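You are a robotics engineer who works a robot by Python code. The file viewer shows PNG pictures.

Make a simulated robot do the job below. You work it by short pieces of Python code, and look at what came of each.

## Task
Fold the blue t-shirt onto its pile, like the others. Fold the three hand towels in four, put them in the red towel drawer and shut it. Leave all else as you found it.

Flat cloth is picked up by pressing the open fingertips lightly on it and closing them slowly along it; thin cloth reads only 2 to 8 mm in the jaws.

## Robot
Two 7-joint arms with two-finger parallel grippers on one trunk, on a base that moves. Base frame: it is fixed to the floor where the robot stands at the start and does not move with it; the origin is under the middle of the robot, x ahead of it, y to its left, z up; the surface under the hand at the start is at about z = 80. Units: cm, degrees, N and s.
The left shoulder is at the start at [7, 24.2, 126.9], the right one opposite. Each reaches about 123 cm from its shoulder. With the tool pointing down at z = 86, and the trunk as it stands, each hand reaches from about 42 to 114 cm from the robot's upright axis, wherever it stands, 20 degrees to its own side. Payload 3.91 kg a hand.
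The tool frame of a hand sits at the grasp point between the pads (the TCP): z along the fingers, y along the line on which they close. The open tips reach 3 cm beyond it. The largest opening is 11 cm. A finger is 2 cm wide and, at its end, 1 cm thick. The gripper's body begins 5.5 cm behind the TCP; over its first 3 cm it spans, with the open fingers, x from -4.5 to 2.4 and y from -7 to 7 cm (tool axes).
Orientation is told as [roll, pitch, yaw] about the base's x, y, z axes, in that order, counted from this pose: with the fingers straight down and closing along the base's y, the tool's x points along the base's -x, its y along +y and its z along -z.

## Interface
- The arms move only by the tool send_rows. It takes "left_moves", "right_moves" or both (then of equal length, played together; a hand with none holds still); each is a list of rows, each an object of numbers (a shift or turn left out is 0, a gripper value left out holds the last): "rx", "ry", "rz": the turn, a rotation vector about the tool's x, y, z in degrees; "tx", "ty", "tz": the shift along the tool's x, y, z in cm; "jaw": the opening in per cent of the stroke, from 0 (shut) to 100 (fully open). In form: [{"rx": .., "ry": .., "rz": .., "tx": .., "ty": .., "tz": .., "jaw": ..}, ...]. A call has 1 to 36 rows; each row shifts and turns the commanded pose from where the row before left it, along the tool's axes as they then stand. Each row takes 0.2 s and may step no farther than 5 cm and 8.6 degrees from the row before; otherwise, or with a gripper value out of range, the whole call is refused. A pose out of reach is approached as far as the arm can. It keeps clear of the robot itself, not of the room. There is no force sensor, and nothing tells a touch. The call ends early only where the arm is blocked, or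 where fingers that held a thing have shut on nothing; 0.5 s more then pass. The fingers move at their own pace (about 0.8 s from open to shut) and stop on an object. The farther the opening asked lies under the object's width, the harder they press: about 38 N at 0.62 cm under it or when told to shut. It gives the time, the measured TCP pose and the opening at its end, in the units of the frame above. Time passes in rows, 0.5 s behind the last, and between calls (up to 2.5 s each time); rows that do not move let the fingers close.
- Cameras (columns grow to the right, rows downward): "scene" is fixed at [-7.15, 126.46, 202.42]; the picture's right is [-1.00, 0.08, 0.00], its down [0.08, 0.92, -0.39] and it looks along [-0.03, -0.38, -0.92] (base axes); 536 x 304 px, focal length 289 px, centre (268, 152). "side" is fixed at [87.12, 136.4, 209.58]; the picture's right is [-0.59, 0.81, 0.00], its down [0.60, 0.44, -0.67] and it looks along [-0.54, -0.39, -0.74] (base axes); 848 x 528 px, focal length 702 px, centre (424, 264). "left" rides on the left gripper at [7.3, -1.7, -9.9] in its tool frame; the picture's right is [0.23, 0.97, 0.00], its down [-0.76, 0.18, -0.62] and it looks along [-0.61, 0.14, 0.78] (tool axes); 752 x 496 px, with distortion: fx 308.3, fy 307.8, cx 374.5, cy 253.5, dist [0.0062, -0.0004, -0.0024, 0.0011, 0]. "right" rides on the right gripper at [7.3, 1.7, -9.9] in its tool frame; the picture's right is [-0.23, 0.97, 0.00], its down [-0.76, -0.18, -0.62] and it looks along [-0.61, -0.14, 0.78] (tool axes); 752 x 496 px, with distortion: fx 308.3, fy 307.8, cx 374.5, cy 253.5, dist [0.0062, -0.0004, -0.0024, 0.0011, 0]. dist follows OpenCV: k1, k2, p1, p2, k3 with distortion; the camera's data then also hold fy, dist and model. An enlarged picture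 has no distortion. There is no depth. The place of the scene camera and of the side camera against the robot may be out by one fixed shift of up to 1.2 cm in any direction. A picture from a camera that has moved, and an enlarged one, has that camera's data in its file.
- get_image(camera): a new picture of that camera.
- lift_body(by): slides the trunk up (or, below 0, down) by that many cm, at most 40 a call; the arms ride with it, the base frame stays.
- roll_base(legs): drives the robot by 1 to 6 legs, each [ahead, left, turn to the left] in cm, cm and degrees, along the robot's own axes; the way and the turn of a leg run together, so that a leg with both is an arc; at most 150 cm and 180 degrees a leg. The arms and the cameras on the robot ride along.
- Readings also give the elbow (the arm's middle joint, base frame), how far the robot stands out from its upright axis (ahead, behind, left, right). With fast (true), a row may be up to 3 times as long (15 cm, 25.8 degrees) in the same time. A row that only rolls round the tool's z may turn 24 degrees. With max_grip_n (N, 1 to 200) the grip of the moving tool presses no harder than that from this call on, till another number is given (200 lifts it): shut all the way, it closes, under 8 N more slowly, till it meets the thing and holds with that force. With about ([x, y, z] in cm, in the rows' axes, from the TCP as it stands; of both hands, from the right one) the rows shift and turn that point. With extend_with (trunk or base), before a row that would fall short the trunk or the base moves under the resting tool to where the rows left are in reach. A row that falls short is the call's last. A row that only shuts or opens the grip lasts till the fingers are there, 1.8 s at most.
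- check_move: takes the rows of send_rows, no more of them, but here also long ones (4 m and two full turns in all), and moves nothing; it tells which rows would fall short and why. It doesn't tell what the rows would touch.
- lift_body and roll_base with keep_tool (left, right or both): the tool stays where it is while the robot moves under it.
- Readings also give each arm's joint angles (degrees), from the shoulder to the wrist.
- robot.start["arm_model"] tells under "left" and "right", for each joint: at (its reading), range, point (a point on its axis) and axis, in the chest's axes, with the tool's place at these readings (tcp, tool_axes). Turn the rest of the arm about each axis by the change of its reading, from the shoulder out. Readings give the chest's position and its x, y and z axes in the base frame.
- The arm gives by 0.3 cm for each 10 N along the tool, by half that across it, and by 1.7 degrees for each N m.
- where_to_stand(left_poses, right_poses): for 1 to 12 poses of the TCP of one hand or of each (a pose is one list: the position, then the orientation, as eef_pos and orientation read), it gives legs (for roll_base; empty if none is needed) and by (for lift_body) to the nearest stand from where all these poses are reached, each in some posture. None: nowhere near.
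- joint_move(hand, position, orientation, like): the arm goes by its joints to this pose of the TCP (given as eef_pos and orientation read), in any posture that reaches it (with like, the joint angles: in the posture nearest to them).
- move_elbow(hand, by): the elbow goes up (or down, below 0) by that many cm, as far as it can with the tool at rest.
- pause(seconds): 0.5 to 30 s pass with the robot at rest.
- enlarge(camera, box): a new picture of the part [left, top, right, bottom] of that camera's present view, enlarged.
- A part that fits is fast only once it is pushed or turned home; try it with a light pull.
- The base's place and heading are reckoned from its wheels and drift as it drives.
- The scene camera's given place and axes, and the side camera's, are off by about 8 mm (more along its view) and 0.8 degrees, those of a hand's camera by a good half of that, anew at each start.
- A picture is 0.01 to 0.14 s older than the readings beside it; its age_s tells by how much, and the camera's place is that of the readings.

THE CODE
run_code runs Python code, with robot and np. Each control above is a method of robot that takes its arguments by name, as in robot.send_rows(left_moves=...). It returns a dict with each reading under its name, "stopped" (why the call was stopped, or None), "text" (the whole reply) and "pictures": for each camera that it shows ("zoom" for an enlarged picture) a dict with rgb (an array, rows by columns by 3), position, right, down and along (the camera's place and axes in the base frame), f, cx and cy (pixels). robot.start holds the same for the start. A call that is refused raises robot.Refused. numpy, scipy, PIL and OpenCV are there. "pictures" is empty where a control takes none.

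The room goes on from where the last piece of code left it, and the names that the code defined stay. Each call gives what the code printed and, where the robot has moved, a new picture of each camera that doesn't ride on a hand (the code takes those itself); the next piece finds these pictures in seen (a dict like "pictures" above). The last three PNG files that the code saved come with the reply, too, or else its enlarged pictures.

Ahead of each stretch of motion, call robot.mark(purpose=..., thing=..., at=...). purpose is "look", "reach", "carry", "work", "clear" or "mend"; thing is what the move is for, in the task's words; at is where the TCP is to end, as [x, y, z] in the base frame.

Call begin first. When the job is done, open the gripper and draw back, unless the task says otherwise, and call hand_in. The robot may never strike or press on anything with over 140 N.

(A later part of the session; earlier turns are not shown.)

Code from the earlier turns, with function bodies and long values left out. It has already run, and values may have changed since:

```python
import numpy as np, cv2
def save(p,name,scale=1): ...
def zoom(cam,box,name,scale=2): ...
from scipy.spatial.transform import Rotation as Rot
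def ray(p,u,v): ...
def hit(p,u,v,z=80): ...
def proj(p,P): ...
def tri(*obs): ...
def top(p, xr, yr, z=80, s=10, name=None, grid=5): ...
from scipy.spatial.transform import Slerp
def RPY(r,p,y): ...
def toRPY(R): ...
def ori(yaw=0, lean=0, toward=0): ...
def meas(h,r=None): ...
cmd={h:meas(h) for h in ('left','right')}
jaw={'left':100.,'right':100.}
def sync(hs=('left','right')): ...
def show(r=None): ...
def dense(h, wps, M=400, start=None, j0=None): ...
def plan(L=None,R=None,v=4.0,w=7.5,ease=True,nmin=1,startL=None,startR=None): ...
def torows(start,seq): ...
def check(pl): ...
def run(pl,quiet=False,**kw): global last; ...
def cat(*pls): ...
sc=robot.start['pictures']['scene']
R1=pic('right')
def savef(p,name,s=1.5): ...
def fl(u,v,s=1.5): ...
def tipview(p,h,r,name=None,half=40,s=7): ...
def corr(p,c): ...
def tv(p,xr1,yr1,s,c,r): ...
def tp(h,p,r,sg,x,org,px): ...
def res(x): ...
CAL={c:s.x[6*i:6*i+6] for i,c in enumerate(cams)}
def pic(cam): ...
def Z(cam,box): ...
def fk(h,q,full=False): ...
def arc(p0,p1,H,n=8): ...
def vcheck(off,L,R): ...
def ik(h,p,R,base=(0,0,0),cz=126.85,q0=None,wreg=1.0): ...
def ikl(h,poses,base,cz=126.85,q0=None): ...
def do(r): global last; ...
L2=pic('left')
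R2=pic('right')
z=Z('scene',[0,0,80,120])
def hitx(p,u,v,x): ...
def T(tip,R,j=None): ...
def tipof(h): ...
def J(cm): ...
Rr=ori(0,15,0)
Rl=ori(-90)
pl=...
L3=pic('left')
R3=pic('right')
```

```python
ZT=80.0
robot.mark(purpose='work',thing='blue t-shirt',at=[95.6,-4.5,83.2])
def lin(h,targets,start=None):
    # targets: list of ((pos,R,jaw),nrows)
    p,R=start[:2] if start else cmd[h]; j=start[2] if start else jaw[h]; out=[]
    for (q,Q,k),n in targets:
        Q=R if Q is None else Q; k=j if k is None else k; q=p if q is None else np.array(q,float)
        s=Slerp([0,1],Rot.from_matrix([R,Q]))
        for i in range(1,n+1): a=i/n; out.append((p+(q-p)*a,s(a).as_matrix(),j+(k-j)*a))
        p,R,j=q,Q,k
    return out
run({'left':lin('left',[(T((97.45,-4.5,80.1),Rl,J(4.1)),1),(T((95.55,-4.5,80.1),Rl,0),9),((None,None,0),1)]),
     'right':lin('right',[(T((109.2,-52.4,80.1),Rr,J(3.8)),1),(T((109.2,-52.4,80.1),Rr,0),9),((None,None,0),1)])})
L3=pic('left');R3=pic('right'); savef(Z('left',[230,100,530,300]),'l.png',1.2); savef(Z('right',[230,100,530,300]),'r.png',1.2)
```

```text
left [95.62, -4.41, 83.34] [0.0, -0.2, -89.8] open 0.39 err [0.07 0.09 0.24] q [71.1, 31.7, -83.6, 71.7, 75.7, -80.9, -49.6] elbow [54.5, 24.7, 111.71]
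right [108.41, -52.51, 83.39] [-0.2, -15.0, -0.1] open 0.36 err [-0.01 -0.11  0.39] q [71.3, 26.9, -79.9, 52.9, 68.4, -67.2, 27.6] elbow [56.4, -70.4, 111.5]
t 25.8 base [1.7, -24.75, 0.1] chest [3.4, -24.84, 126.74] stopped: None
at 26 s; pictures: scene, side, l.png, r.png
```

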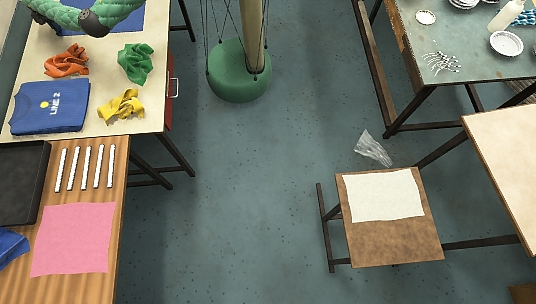

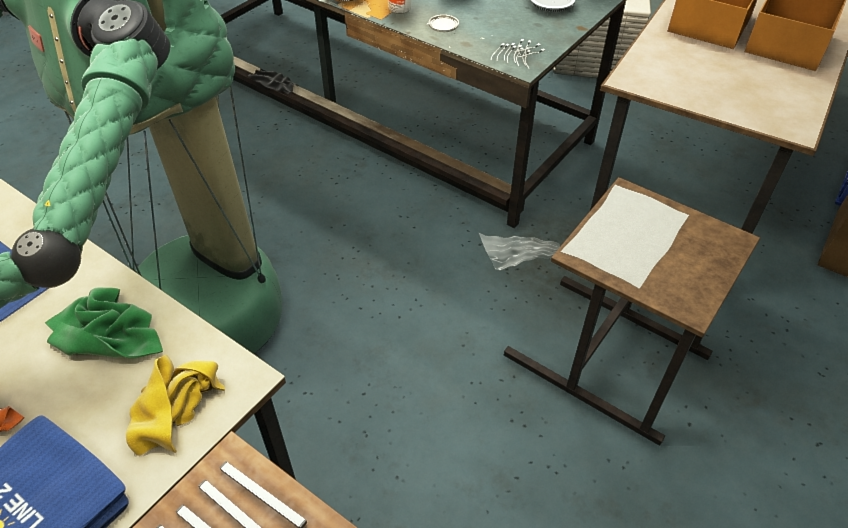

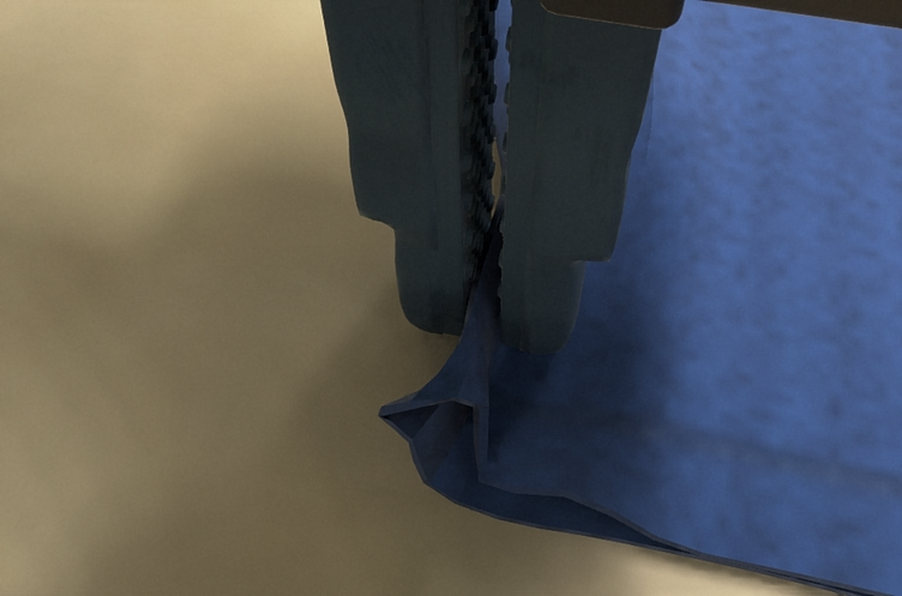

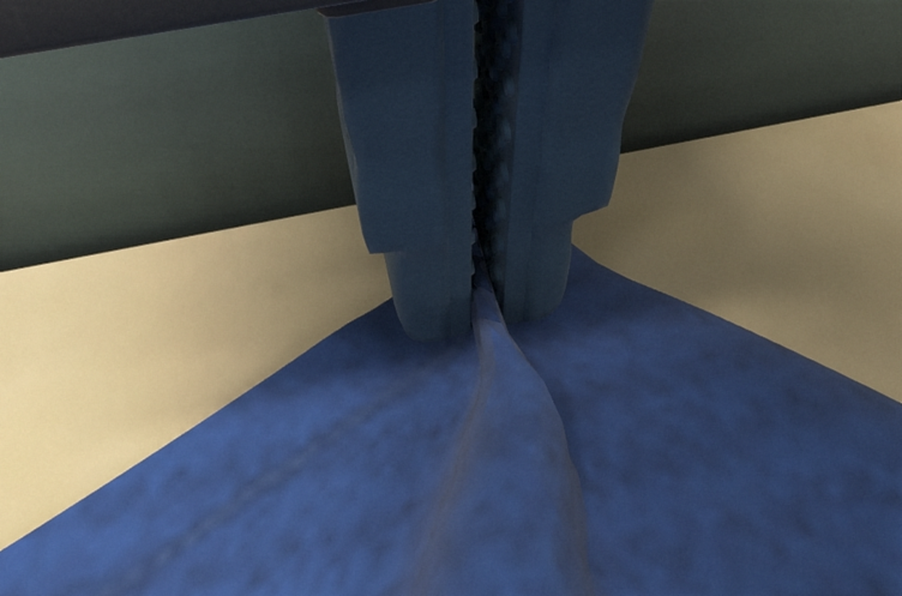

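```python
robot.mark(purpose='work',thing='blue t-shirt',at=[66.5,-52.4,84.5])
def flip(p0,p1,H,Rf,n=8):
    return [T(p,Rf(s)) for p,s in arc(p0,p1,H,n)]
pl=plan(L=flip((95.55,-4.5,80.3),(81.4,-4.5,82.0),5.0,lambda s:ori(-90,40*s,0)),
        R=flip((109.2,-52.4,80.4),(68.6,-52.4,82.6),14.5,lambda s:ori(0,15+30*s,0)),v=2.6)
run(pl)
L4=pic('left');R4=pic('right'); savef(L4,'l.png',1.2); savef(R4,'r.png',1.2)
```

```text
left [79.49, -4.42, 84.25] [40.1, 0.3, -89.9] open 0.39 err [ 0.02  0.08 -0.05] q [62.5, 49.9, -87.7, 112.8, 26.1, -66.2, -12.9] elbow [42.6, 38.3, 109.6]
right [66.39, -52.45, 84.72] [-0.3, -45.2, 0.2] open 0.36 err [-0.09 -0.05 -0.  ] q [54.1, 63.8, -87.0, 128.9, 12.3, -66.0, 83.4] elbow [31.1, -96.0, 111.1]
t 31.5 base [1.69, -24.75, 0.1] chest [3.01, -24.92, 126.83] stopped: None
at 32 s; pictures: scene, side, l.png, r.png
```

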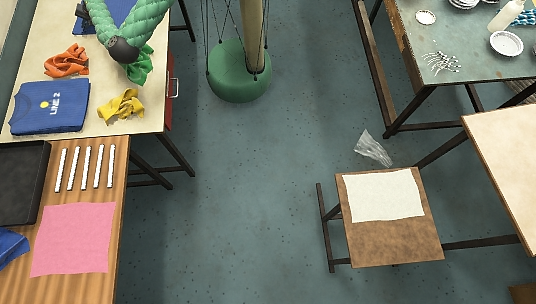

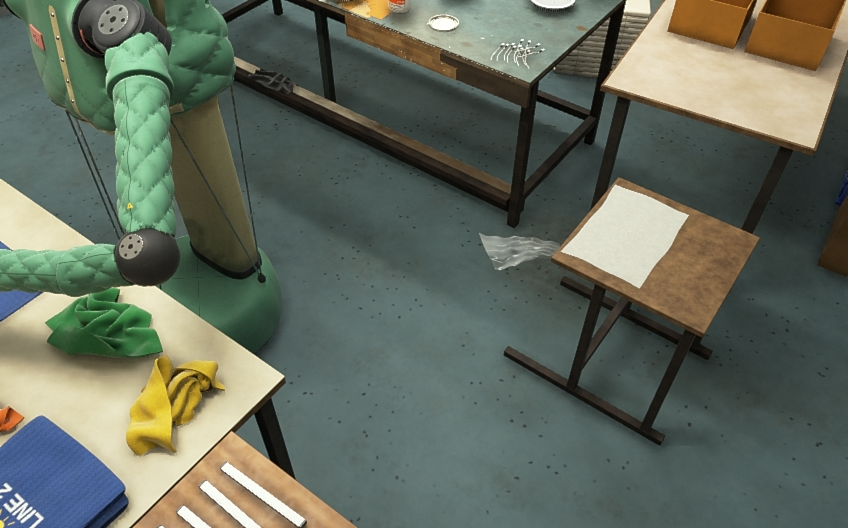

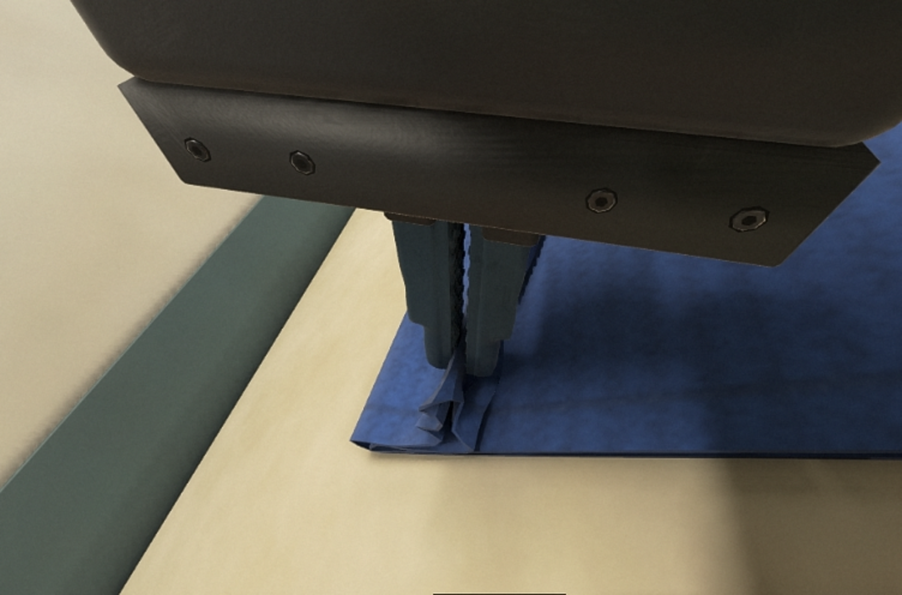

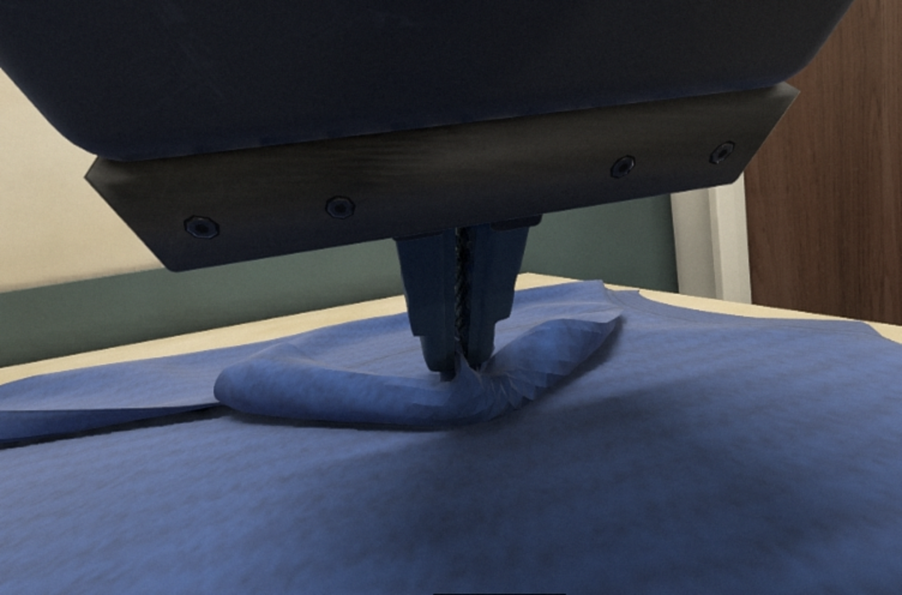

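```python
for q in [(352,440),(408,312),(470,452),(900,457)]: print('L',hit(L4,*fl(*q,1.2),80.6))
for q in [(0,385),(200,343),(400,305),(602,281),(640,291),(865,322),(215,404)]: print('R',hit(R4,*fl(*q,1.2),80.8))
s=Z('scene',[40,0,160,60]); top(s,(45,115),(-30,10),80.5,14,'a.png')
top(R4,(60,100),(-75,-25),80.8,16,'b.png')
```

```text
L [88.93 -1.81 80.6 ]
L [88.21 -9.45 80.6 ]
L [81.22 -1.17 80.6 ]
L [71.08 -1.04 80.6 ]
R [ 91.64 -15.75  80.8 ]
R [ 94.96 -30.18  80.8 ]
R [ 96.52 -50.64  80.8 ]
R [ 88.   -70.66  80.8 ]
R [ 80.27 -69.18  80.8 ]
R [ 66.48 -69.49  80.8 ]
R [ 73.24 -41.05  80.8 ]
at 32 s; pictures: a.png, b.png
```

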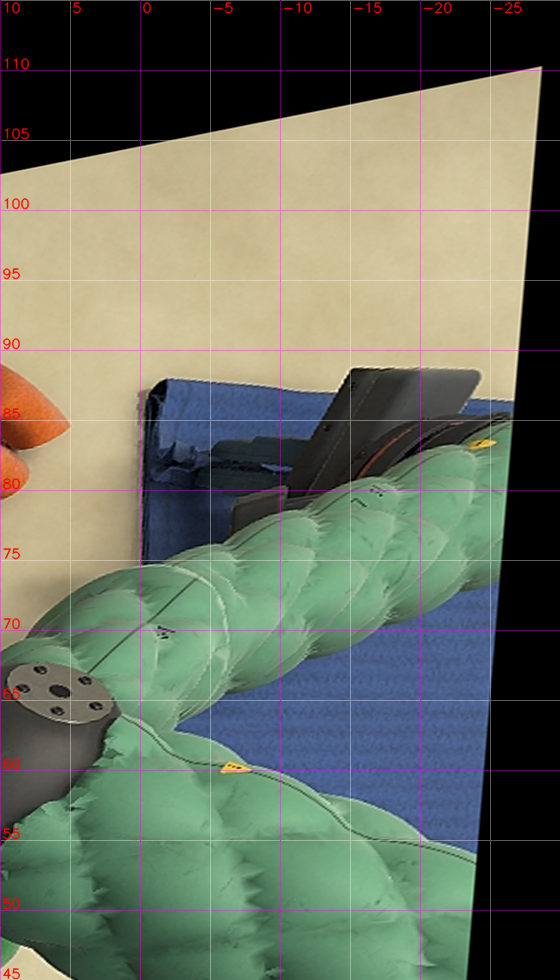

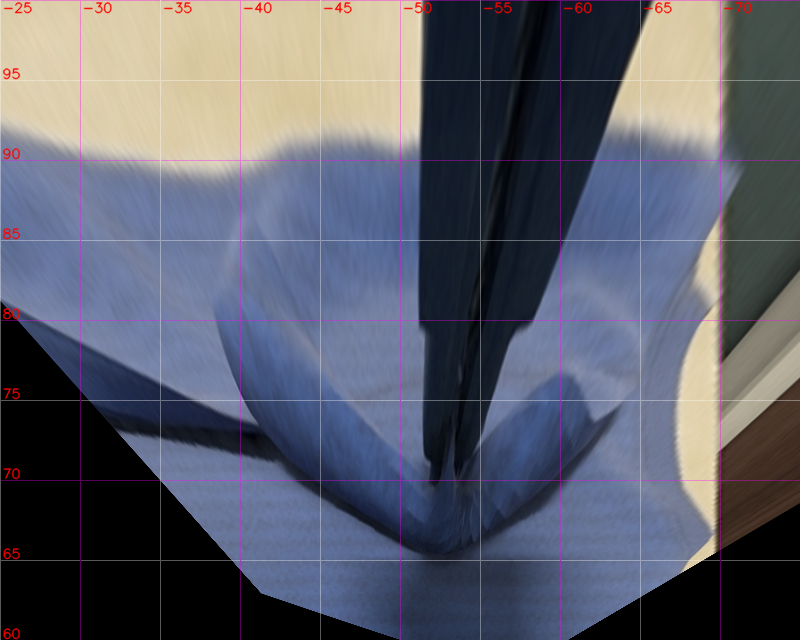

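```python
robot.mark(purpose='mend',thing='blue t-shirt',at=[72,-52.4,85])
p1=plan(L=[T((84,-4.5,85),ori(-90,32,0)),T((89,-4.5,86.6),ori(-90,20,0))],R=[T((77,-52.4,94),ori(0,40,0)),T((90.5,-52.4,98.3),ori(0,32,0))],v=3)
run(p1,quiet=True)
p2=plan(L=[T((84.8,-4.5,85.3),ori(-90,32,0)),T((81.8,-4.5,82.0),ori(-90,40,0))],R=[T((81.5,-52.4,92.5),ori(0,40,0)),T((74,-52.4,82.8),ori(0,45,0))],v=2.6)
run(p2)
L4=pic('left');R4=pic('right'); savef(L4,'l.png',1.2); savef(R4,'r.png',1.2)
s=Z('scene',[40,0,160,60]); top(s,(45,115),(-30,10),80.5,14,'a.png')
```

```text
left [79.91, -4.43, 84.18] [40.1, 0.2, -89.9] open 0.39 err [ 0.04  0.07 -0.12] q [62.5, 49.6, -87.6, 112.3, 26.2, -65.9, -13.1] elbow [42.7, 38.2, 109.6]
right [71.79, -52.38, 84.95] [-0.3, -45.3, 0.1] open 0.36 err [-0.09  0.02  0.03] q [55.4, 60.9, -84.7, 123.2, 15.8, -64.0, 80.1] elbow [33.5, -94.6, 110.5]
t 37.6 base [1.7, -24.75, 0.2] chest [3.05, -24.92, 126.88] stopped: None
at 38 s; pictures: scene, side, l.png, r.png, a.png
```

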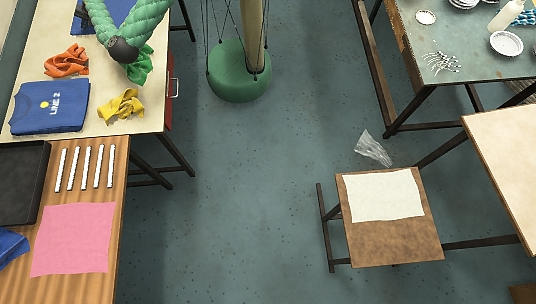

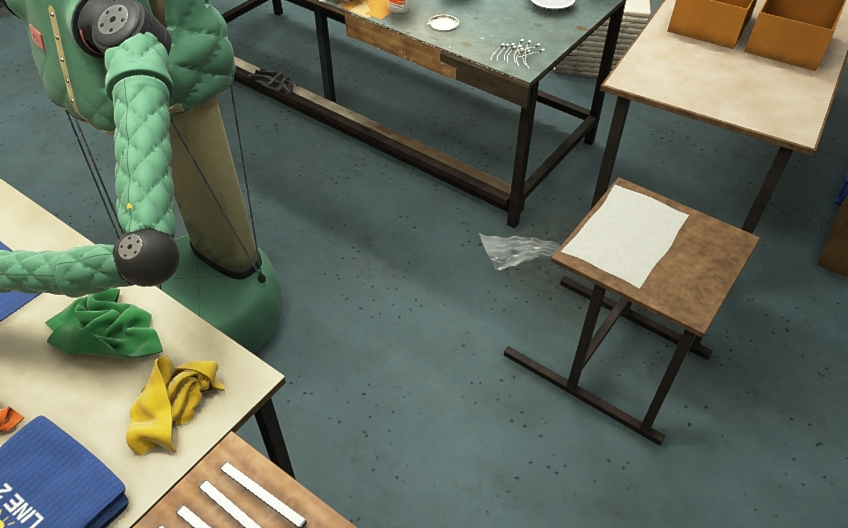

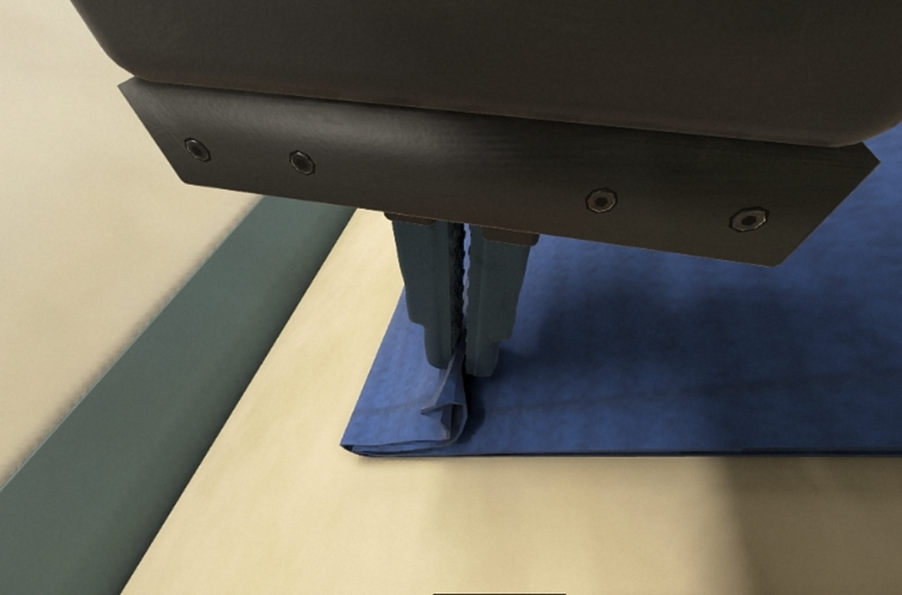

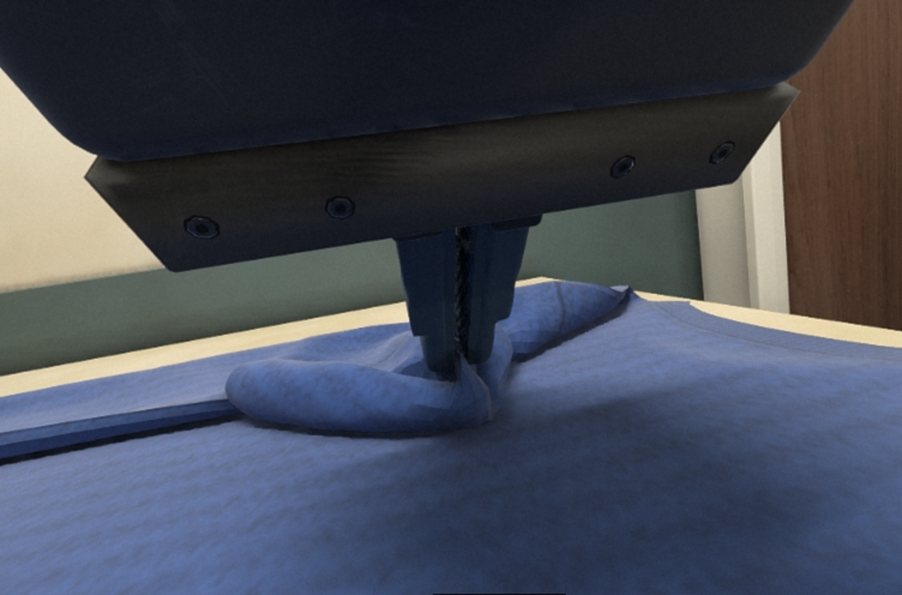

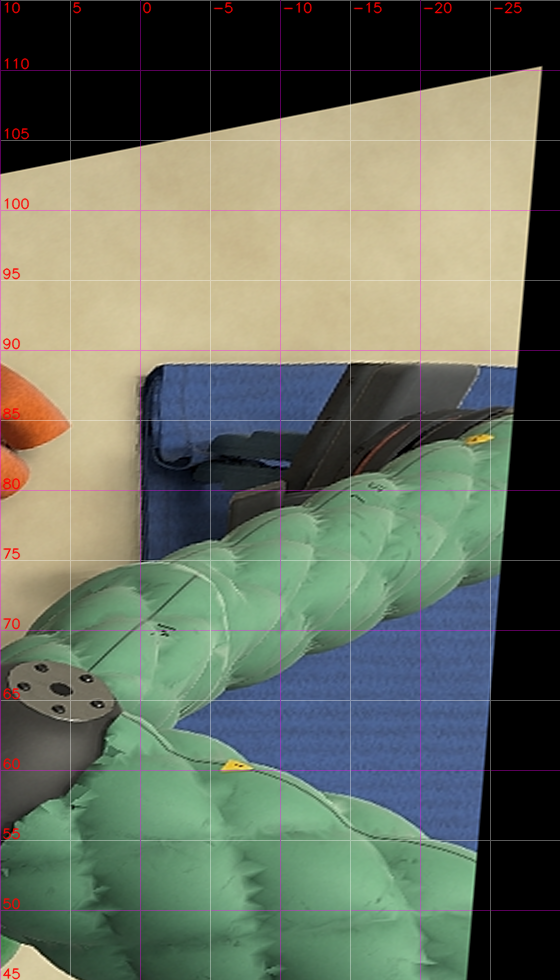

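```python
robot.mark(purpose='clear',thing='blue t-shirt',at=[62,-52.4,90])
Rl=ori(-90,40,0);Rr=ori(0,45,0)
run({'left':lin('left',[(T((80.6,-4.5,82.3),Rl,0),2),(T((80.0,-4.5,82.5),Rl,J(2.2)),2),(T((77,-4.5,83.3),Rl,J(3)),2),(T((73,-4.5,87),Rl,J(4.2)),2)]),
     'right':lin('right',[(T((72.6,-52.4,82.8),Rr,0),2),(T((72,-52.4,82.6),Rr,J(1.8)),2),(T((68,-52.4,82.8),Rr,J(2.2)),2),(T((64,-52.4,87),Rr,J(4.2)),2)])},quiet=True)
robot.mark(purpose='reach',thing='blue t-shirt',at=[52,-52,108])
do(robot.lift_body(by=10))
pl=plan(L=[T((55,-4.5,101),ori(-80,0,0))],R=[T((52,-52,106),ori(10,0,0))],v=4.5)
check(pl); run(pl)
L5=pic('left');R5=pic('right'); savef(L5,'l.png',1.2); savef(R5,'r.png',1.2)
top(R5,(35,100),(-78,0),80.5,12,'b.png')
```

```text
left [71.14, -4.43, 99.14] [40.0, 0.2, -89.9] open 4.17 err [0. 0. 0.] q [63.3, 54.9, -87.9, 125.6, 25.7, -73.2, -9.4] elbow [39.6, 41.5, 121.7]
right [61.87, -52.33, 99.01] [-0.1, -45.2, -0.1] open 4.23 err [0. 0. 0.] q [54.4, 67.2, -86.0, 136.5, 13.3, -70.1, 83.8] elbow [28.9, -97.5, 123.0]
t 41.9 base [1.69, -24.75, 0.1] chest [3.01, -24.91, 136.87] stopped: None
8 rows; every row is in reach
left [54.89, -4.47, 104.07] [0.2, -0.3, -79.9] open 4.17 err [-0.11  0.03  0.07] q [66.5, 57.9, -82.3, 134.7, 71.9, -89.5, -3.9] elbow [38.4, 43.3, 124.7]
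right [51.95, -52.09, 109.11] [0.2, -0.2, 10.3] open 4.23 err [-0.05 -0.09  0.11] q [69.9, 68.3, -80.3, 139.7, 77.9, -89.3, 60.5] elbow [31.1, -98.0, 129.5]
t 44.0 base [1.69, -24.75, 0.1] chest [2.98, -24.9, 136.9] stopped: None
at 44 s; pictures: scene, side, l.png, r.png, b.png
```

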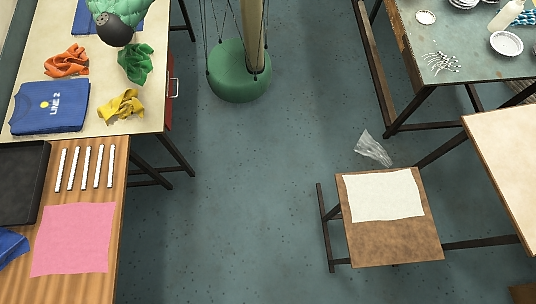

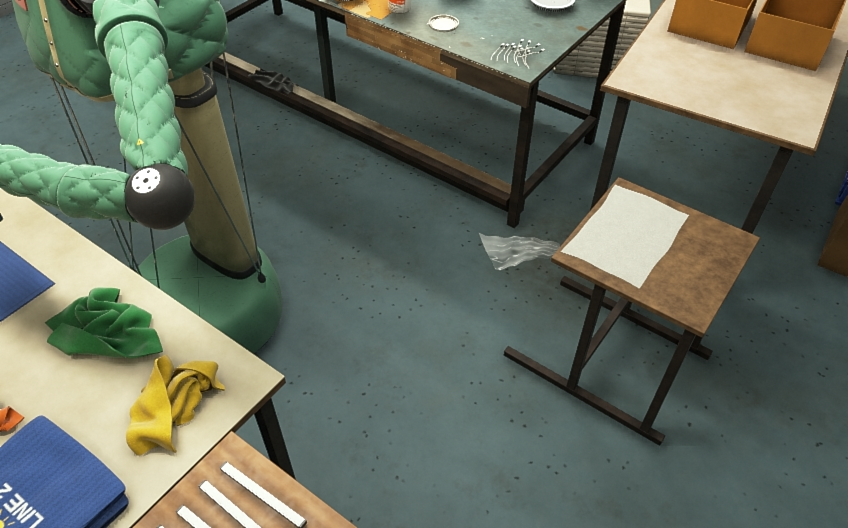

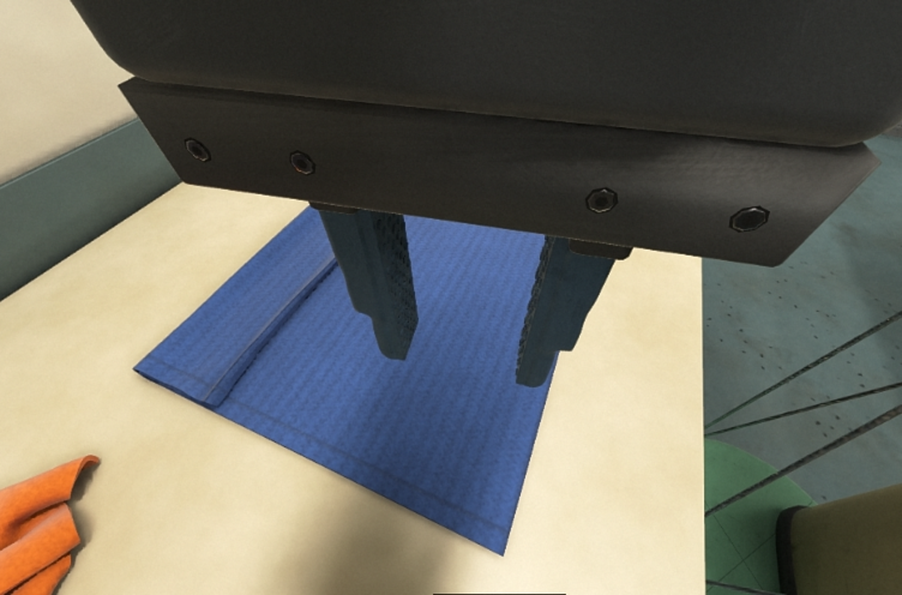

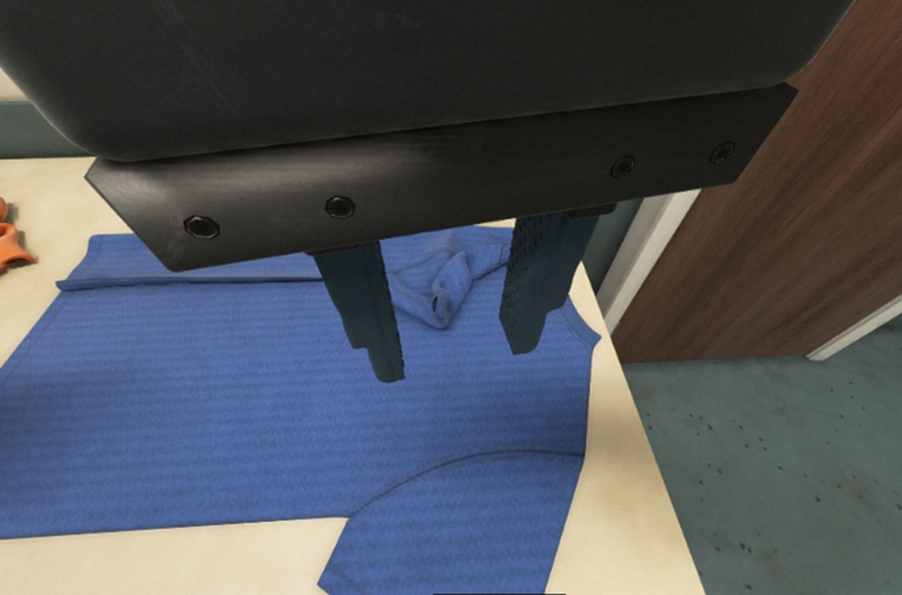

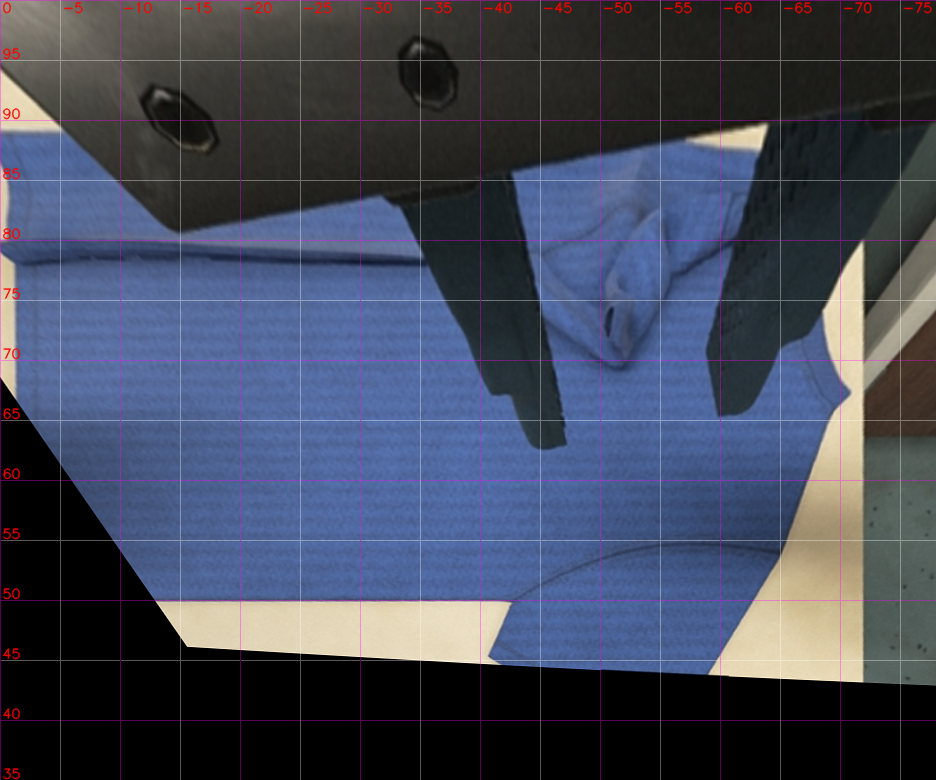

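```python
zs=Z('right',[310,205,470,320]); savef(zs,'a.png',1.5)
zl=Z('left',[450,130,660,300]); savef(zl,'b.png',1.2)
top(L5,(42,95),(-35,8),80.3,14,'c.png')
```

```text
at 44 s; pictures: a.png, b.png, c.png
```

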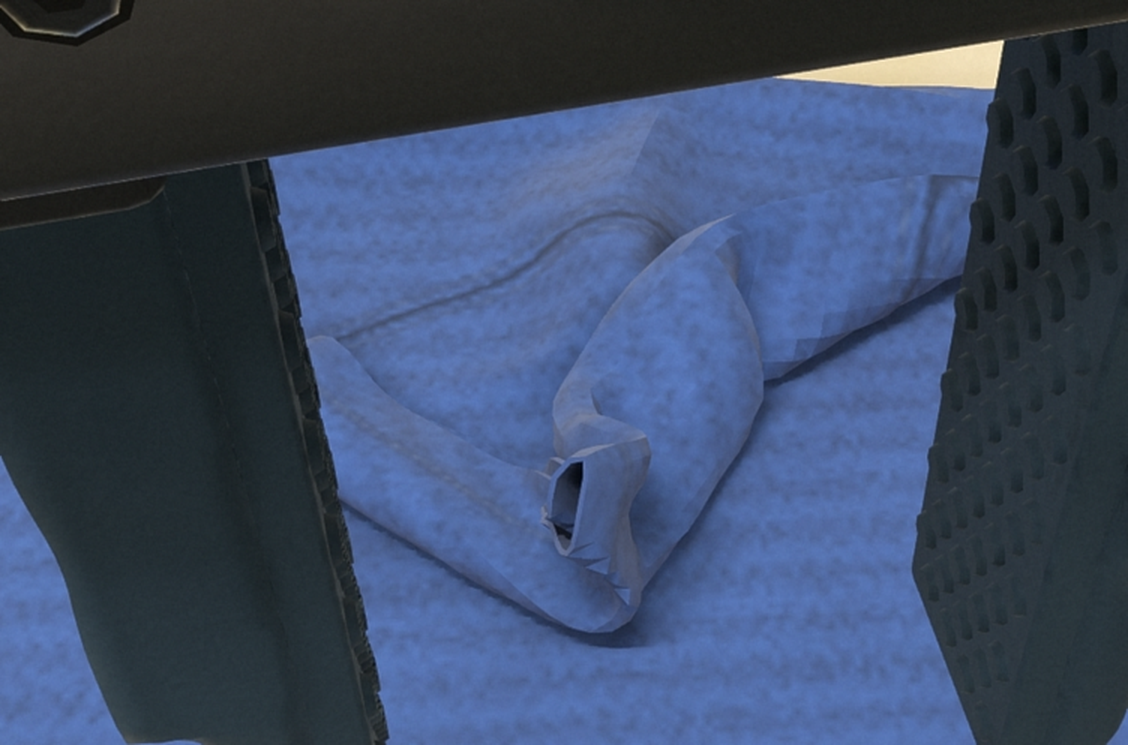

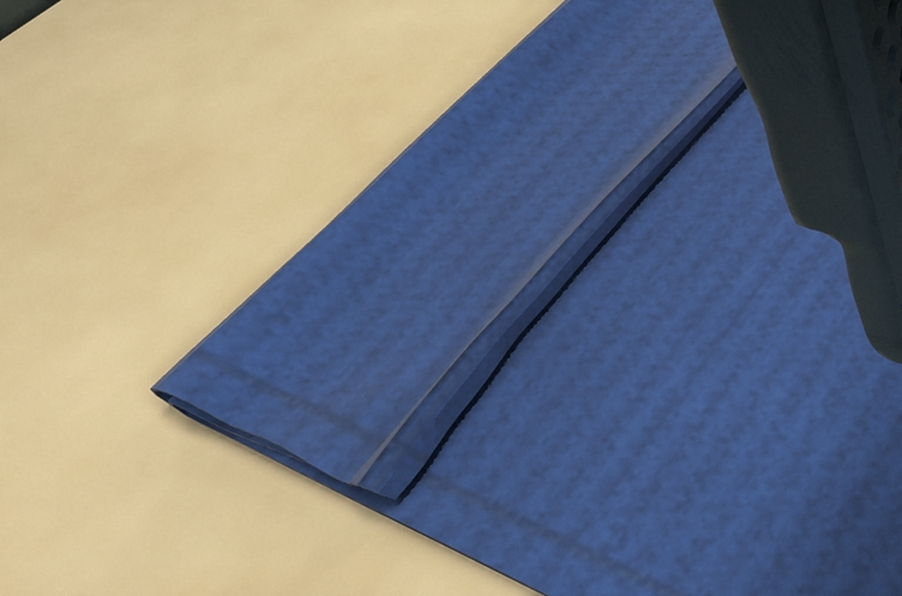

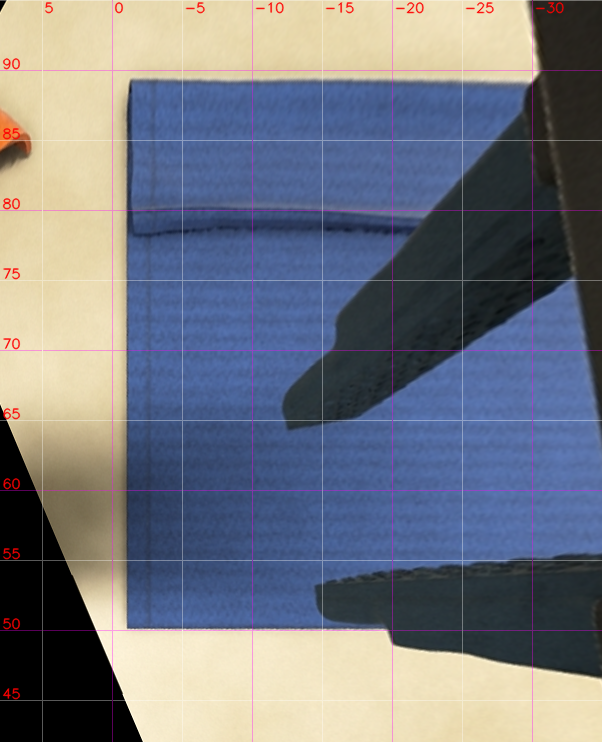

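```python
robot.mark(purpose='mend',thing='blue t-shirt sleeve',at=[77,-49.3,91])
run(plan(R=[T((66,-50.5,99),ori(4)),T((76,-49.3,89),ori(0),0)],v=4.2))
R6=pic('right'); savef(R6,'r.png',1.5)
top(R6,(62,92),(-68,-35),81.5,25,'b.png')
```

```text
left [54.91, -4.4, 104.07] [0.2, -0.3, -79.9] open 4.17 err [-0.09  0.1   0.07] q [66.6, 58.0, -82.3, 135.0, 72.0, -89.6, -3.7] elbow [38.4, 43.3, 124.7]
right [76.02, -49.29, 92.09] [-0.2, 0.0, 0.0] open 0.0 err [0.02 0.01 0.09] q [65.2, 48.8, -84.7, 103.0, 70.5, -80.5, 55.0] elbow [44.0, -87.4, 121.1]
t 46.2 base [1.7, -24.75, 0.1] chest [3.21, -24.81, 136.81] stopped: None
at 46 s; pictures: scene, side, r.png, b.png
```

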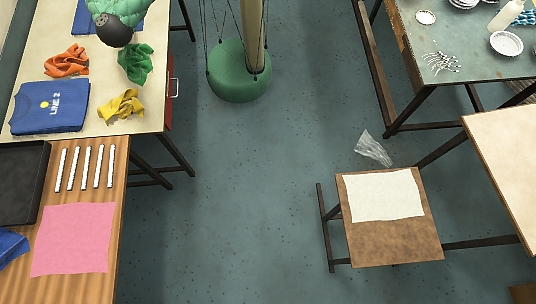

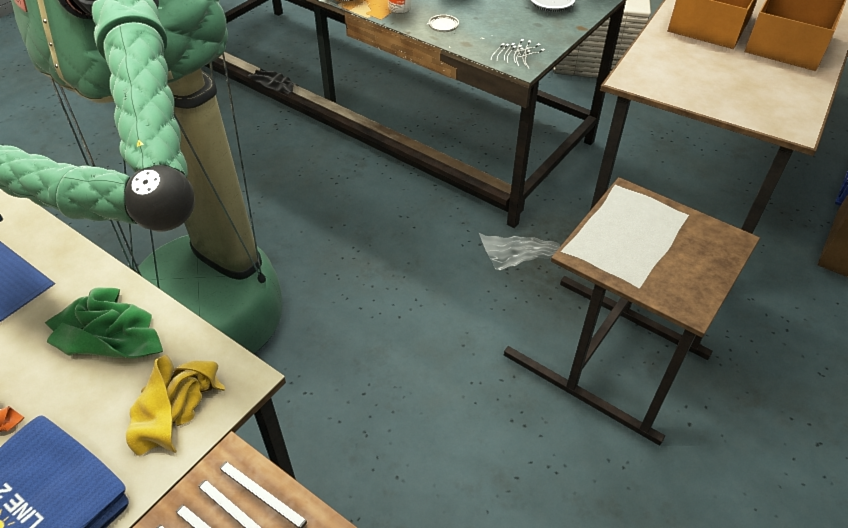

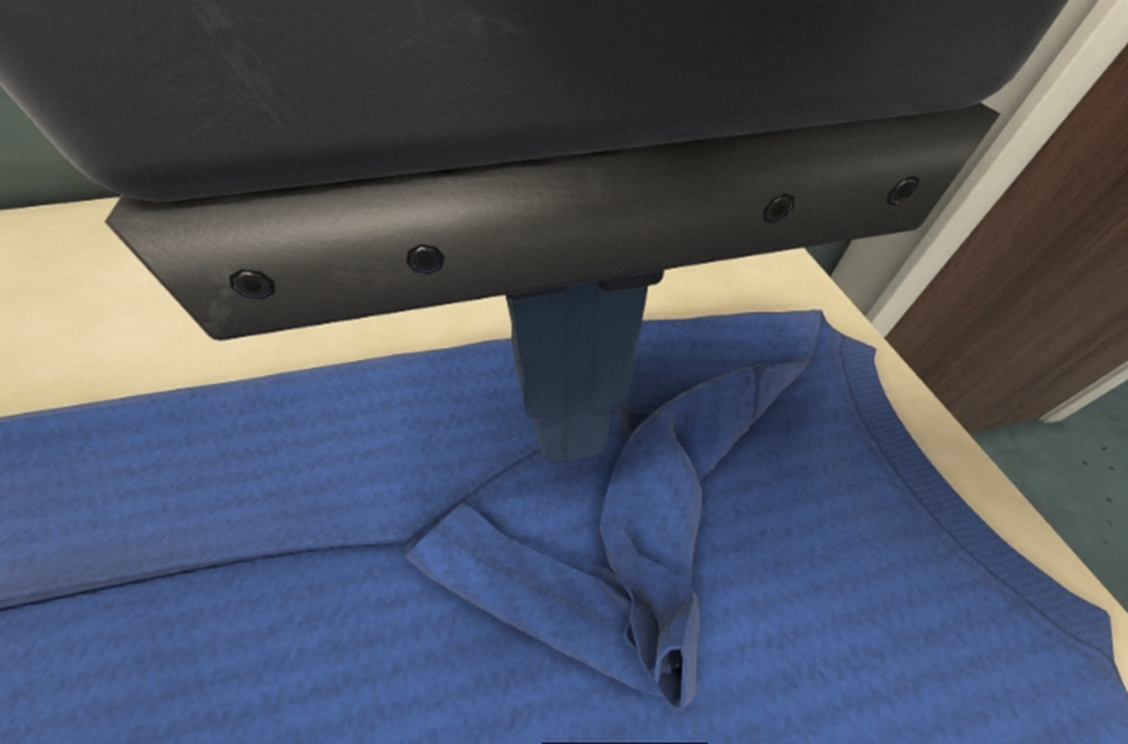

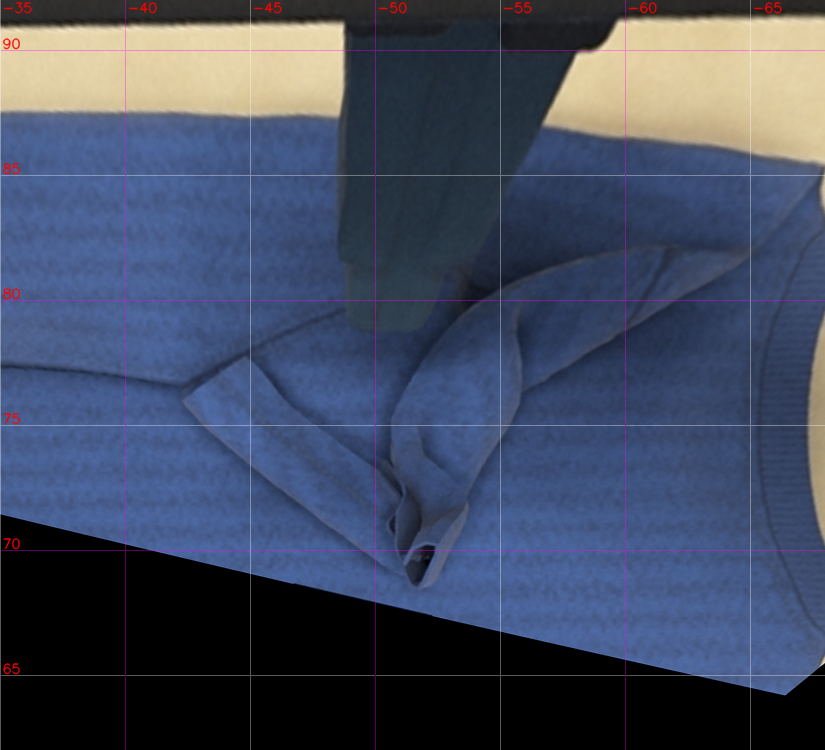

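```python
print(tri((zs,*fl(565,505)),(R6,*fl(675,665))), tri((zs,*fl(322,338)),(R6,*fl(464,505))), tri((zs,*fl(730,218)),(R6,*fl(672,408))))
robot.mark(purpose='mend',thing='blue t-shirt sleeve',at=[64,-51.5,87])
R_=ori(0)
run(cat(plan(R=[T((76.6,-48.8,80.85),R_,0)],v=3),
  {'right':lin('right',[(T((74,-51,80.85),R_,100),8),(T((66,-51.5,80.85),R_,100),6),(T((62,-51.5,83),R_,100),2)],start=T((76.6,-48.8,80.85),R_,0))}),quiet=True)
robot.mark(purpose='reach',thing='blue t-shirt',at=[54,-51.5,97])
run(plan(R=[T((58,-51.5,90),R_),T((54,-51.5,96),ori(15),J(4.4))],v=4))
R7=pic('right'); savef(R7,'r.png',1.5)
top(R7,(45,92),(-75,-25),80.6,16,'b.png')
```

```text
(array([ 69.46, -50.92,  85.62]), [0.18, 0.18]) (array([ 77.29, -44.9 ,  82.28]), [0.1, 0.1]) (array([ 78.86, -54.91,  84.34]), [0.01, 0.01])
left [54.93, -4.46, 104.07] [0.2, -0.3, -79.9] open 4.17 err [-0.07  0.04  0.07] q [66.5, 57.9, -82.3, 134.7, 72.1, -89.5, -3.9] elbow [38.5, 43.3, 124.7]
right [54.0, -51.51, 99.12] [-0.1, -0.3, 14.9] open 4.41 err [ 0.   -0.01  0.12] q [64.1, 65.0, -86.2, 133.8, 67.7, -83.2, 54.8] elbow [32.6, -96.6, 125.7]
t 52.3 base [1.7, -24.75, 0.1] chest [2.98, -24.89, 136.81] stopped: None
at 52 s; pictures: scene, side, r.png, b.png
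```

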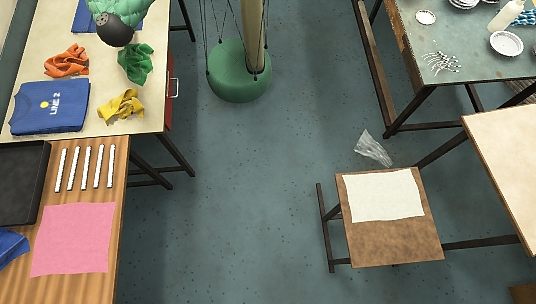

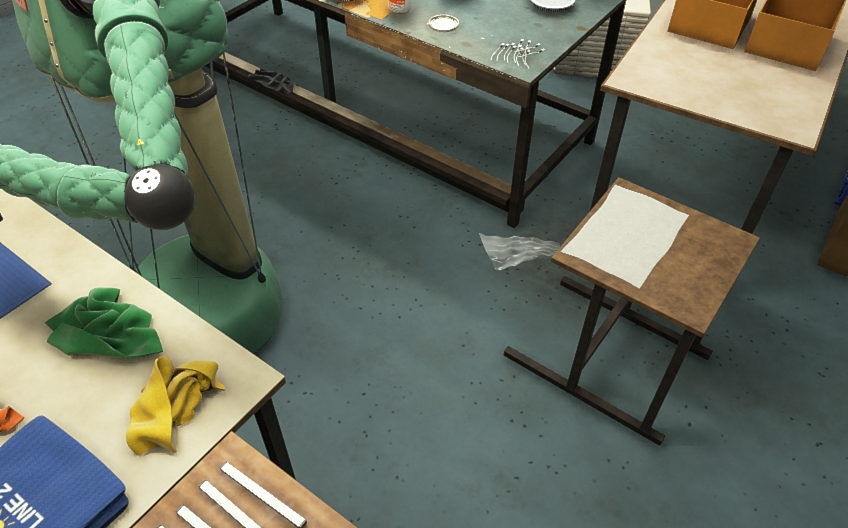

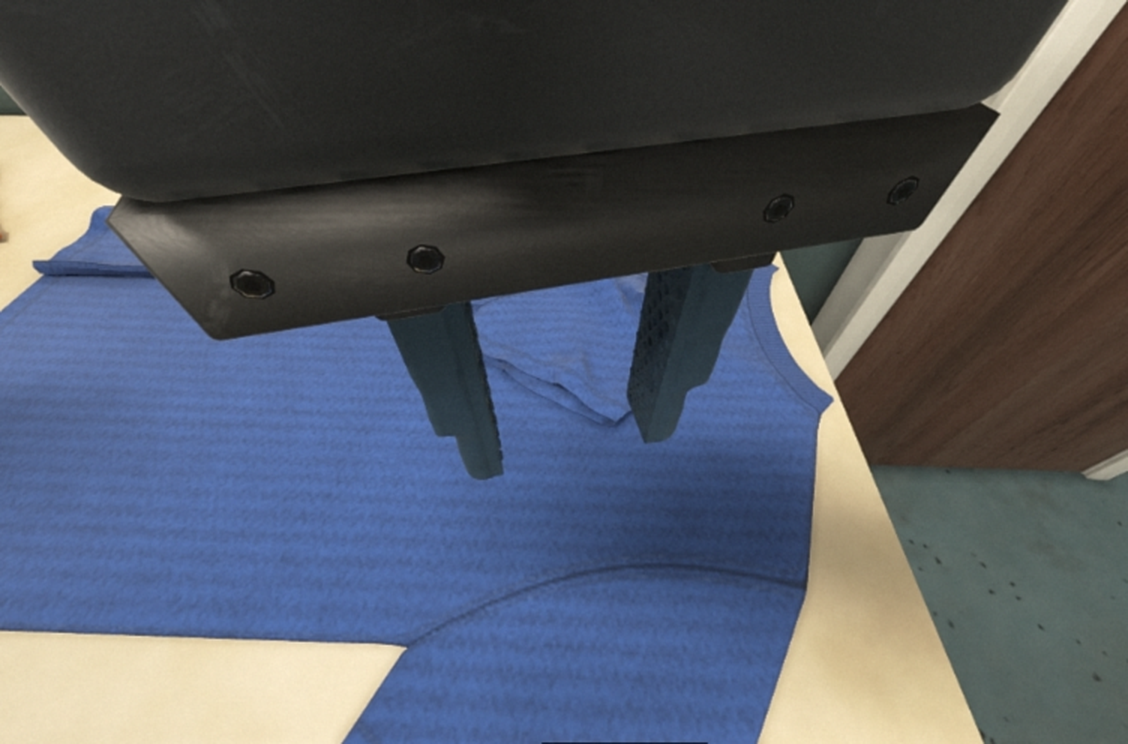

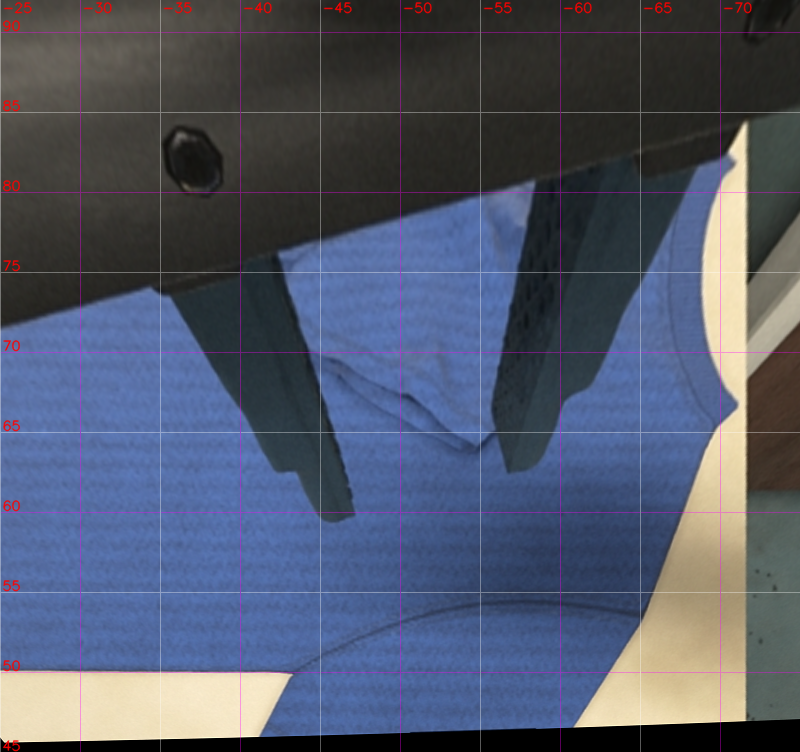

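```python
robot.mark(purpose='reach',thing='blue t-shirt',at=[40.5,-51,89])
pl=plan(L=[T((53,-4.5,94),ori(-86)),T((52,-4.5,86),ori(-90),J(4.2))],R=[T((46,-51.2,92),ori(55)),T((40.5,-51.2,86),ori(90),J(4.4))],v=4,w=8)
run(pl)
L8=pic('left');R8=pic('right')
top(R8,(30,75),(-65,-25),80.25,20,'b.png'); top(L8,(40,95),(-25,5),80.25,18,'a.png')
```

```text
left [51.95, -4.53, 89.04] [-0.1, 0.0, -90.0] open 4.17 err [-0.05 -0.03  0.04] q [56.8, 56.3, -90.9, 129.6, 57.1, -80.3, -13.6] elbow [36.7, 42.3, 118.7]
right [40.43, -51.25, 89.05] [-0.1, 0.1, 90.1] open 4.41 err [-0.07 -0.05  0.05] q [57.9, 67.5, -101.8, 140.9, 48.4, -75.4, -9.6] elbow [28.9, -97.7, 123.4]
t 55.1 base [1.69, -24.75, 0.1] chest [2.88, -24.9, 136.8] stopped: None
at 55 s; pictures: scene, side, b.png, a.png
```

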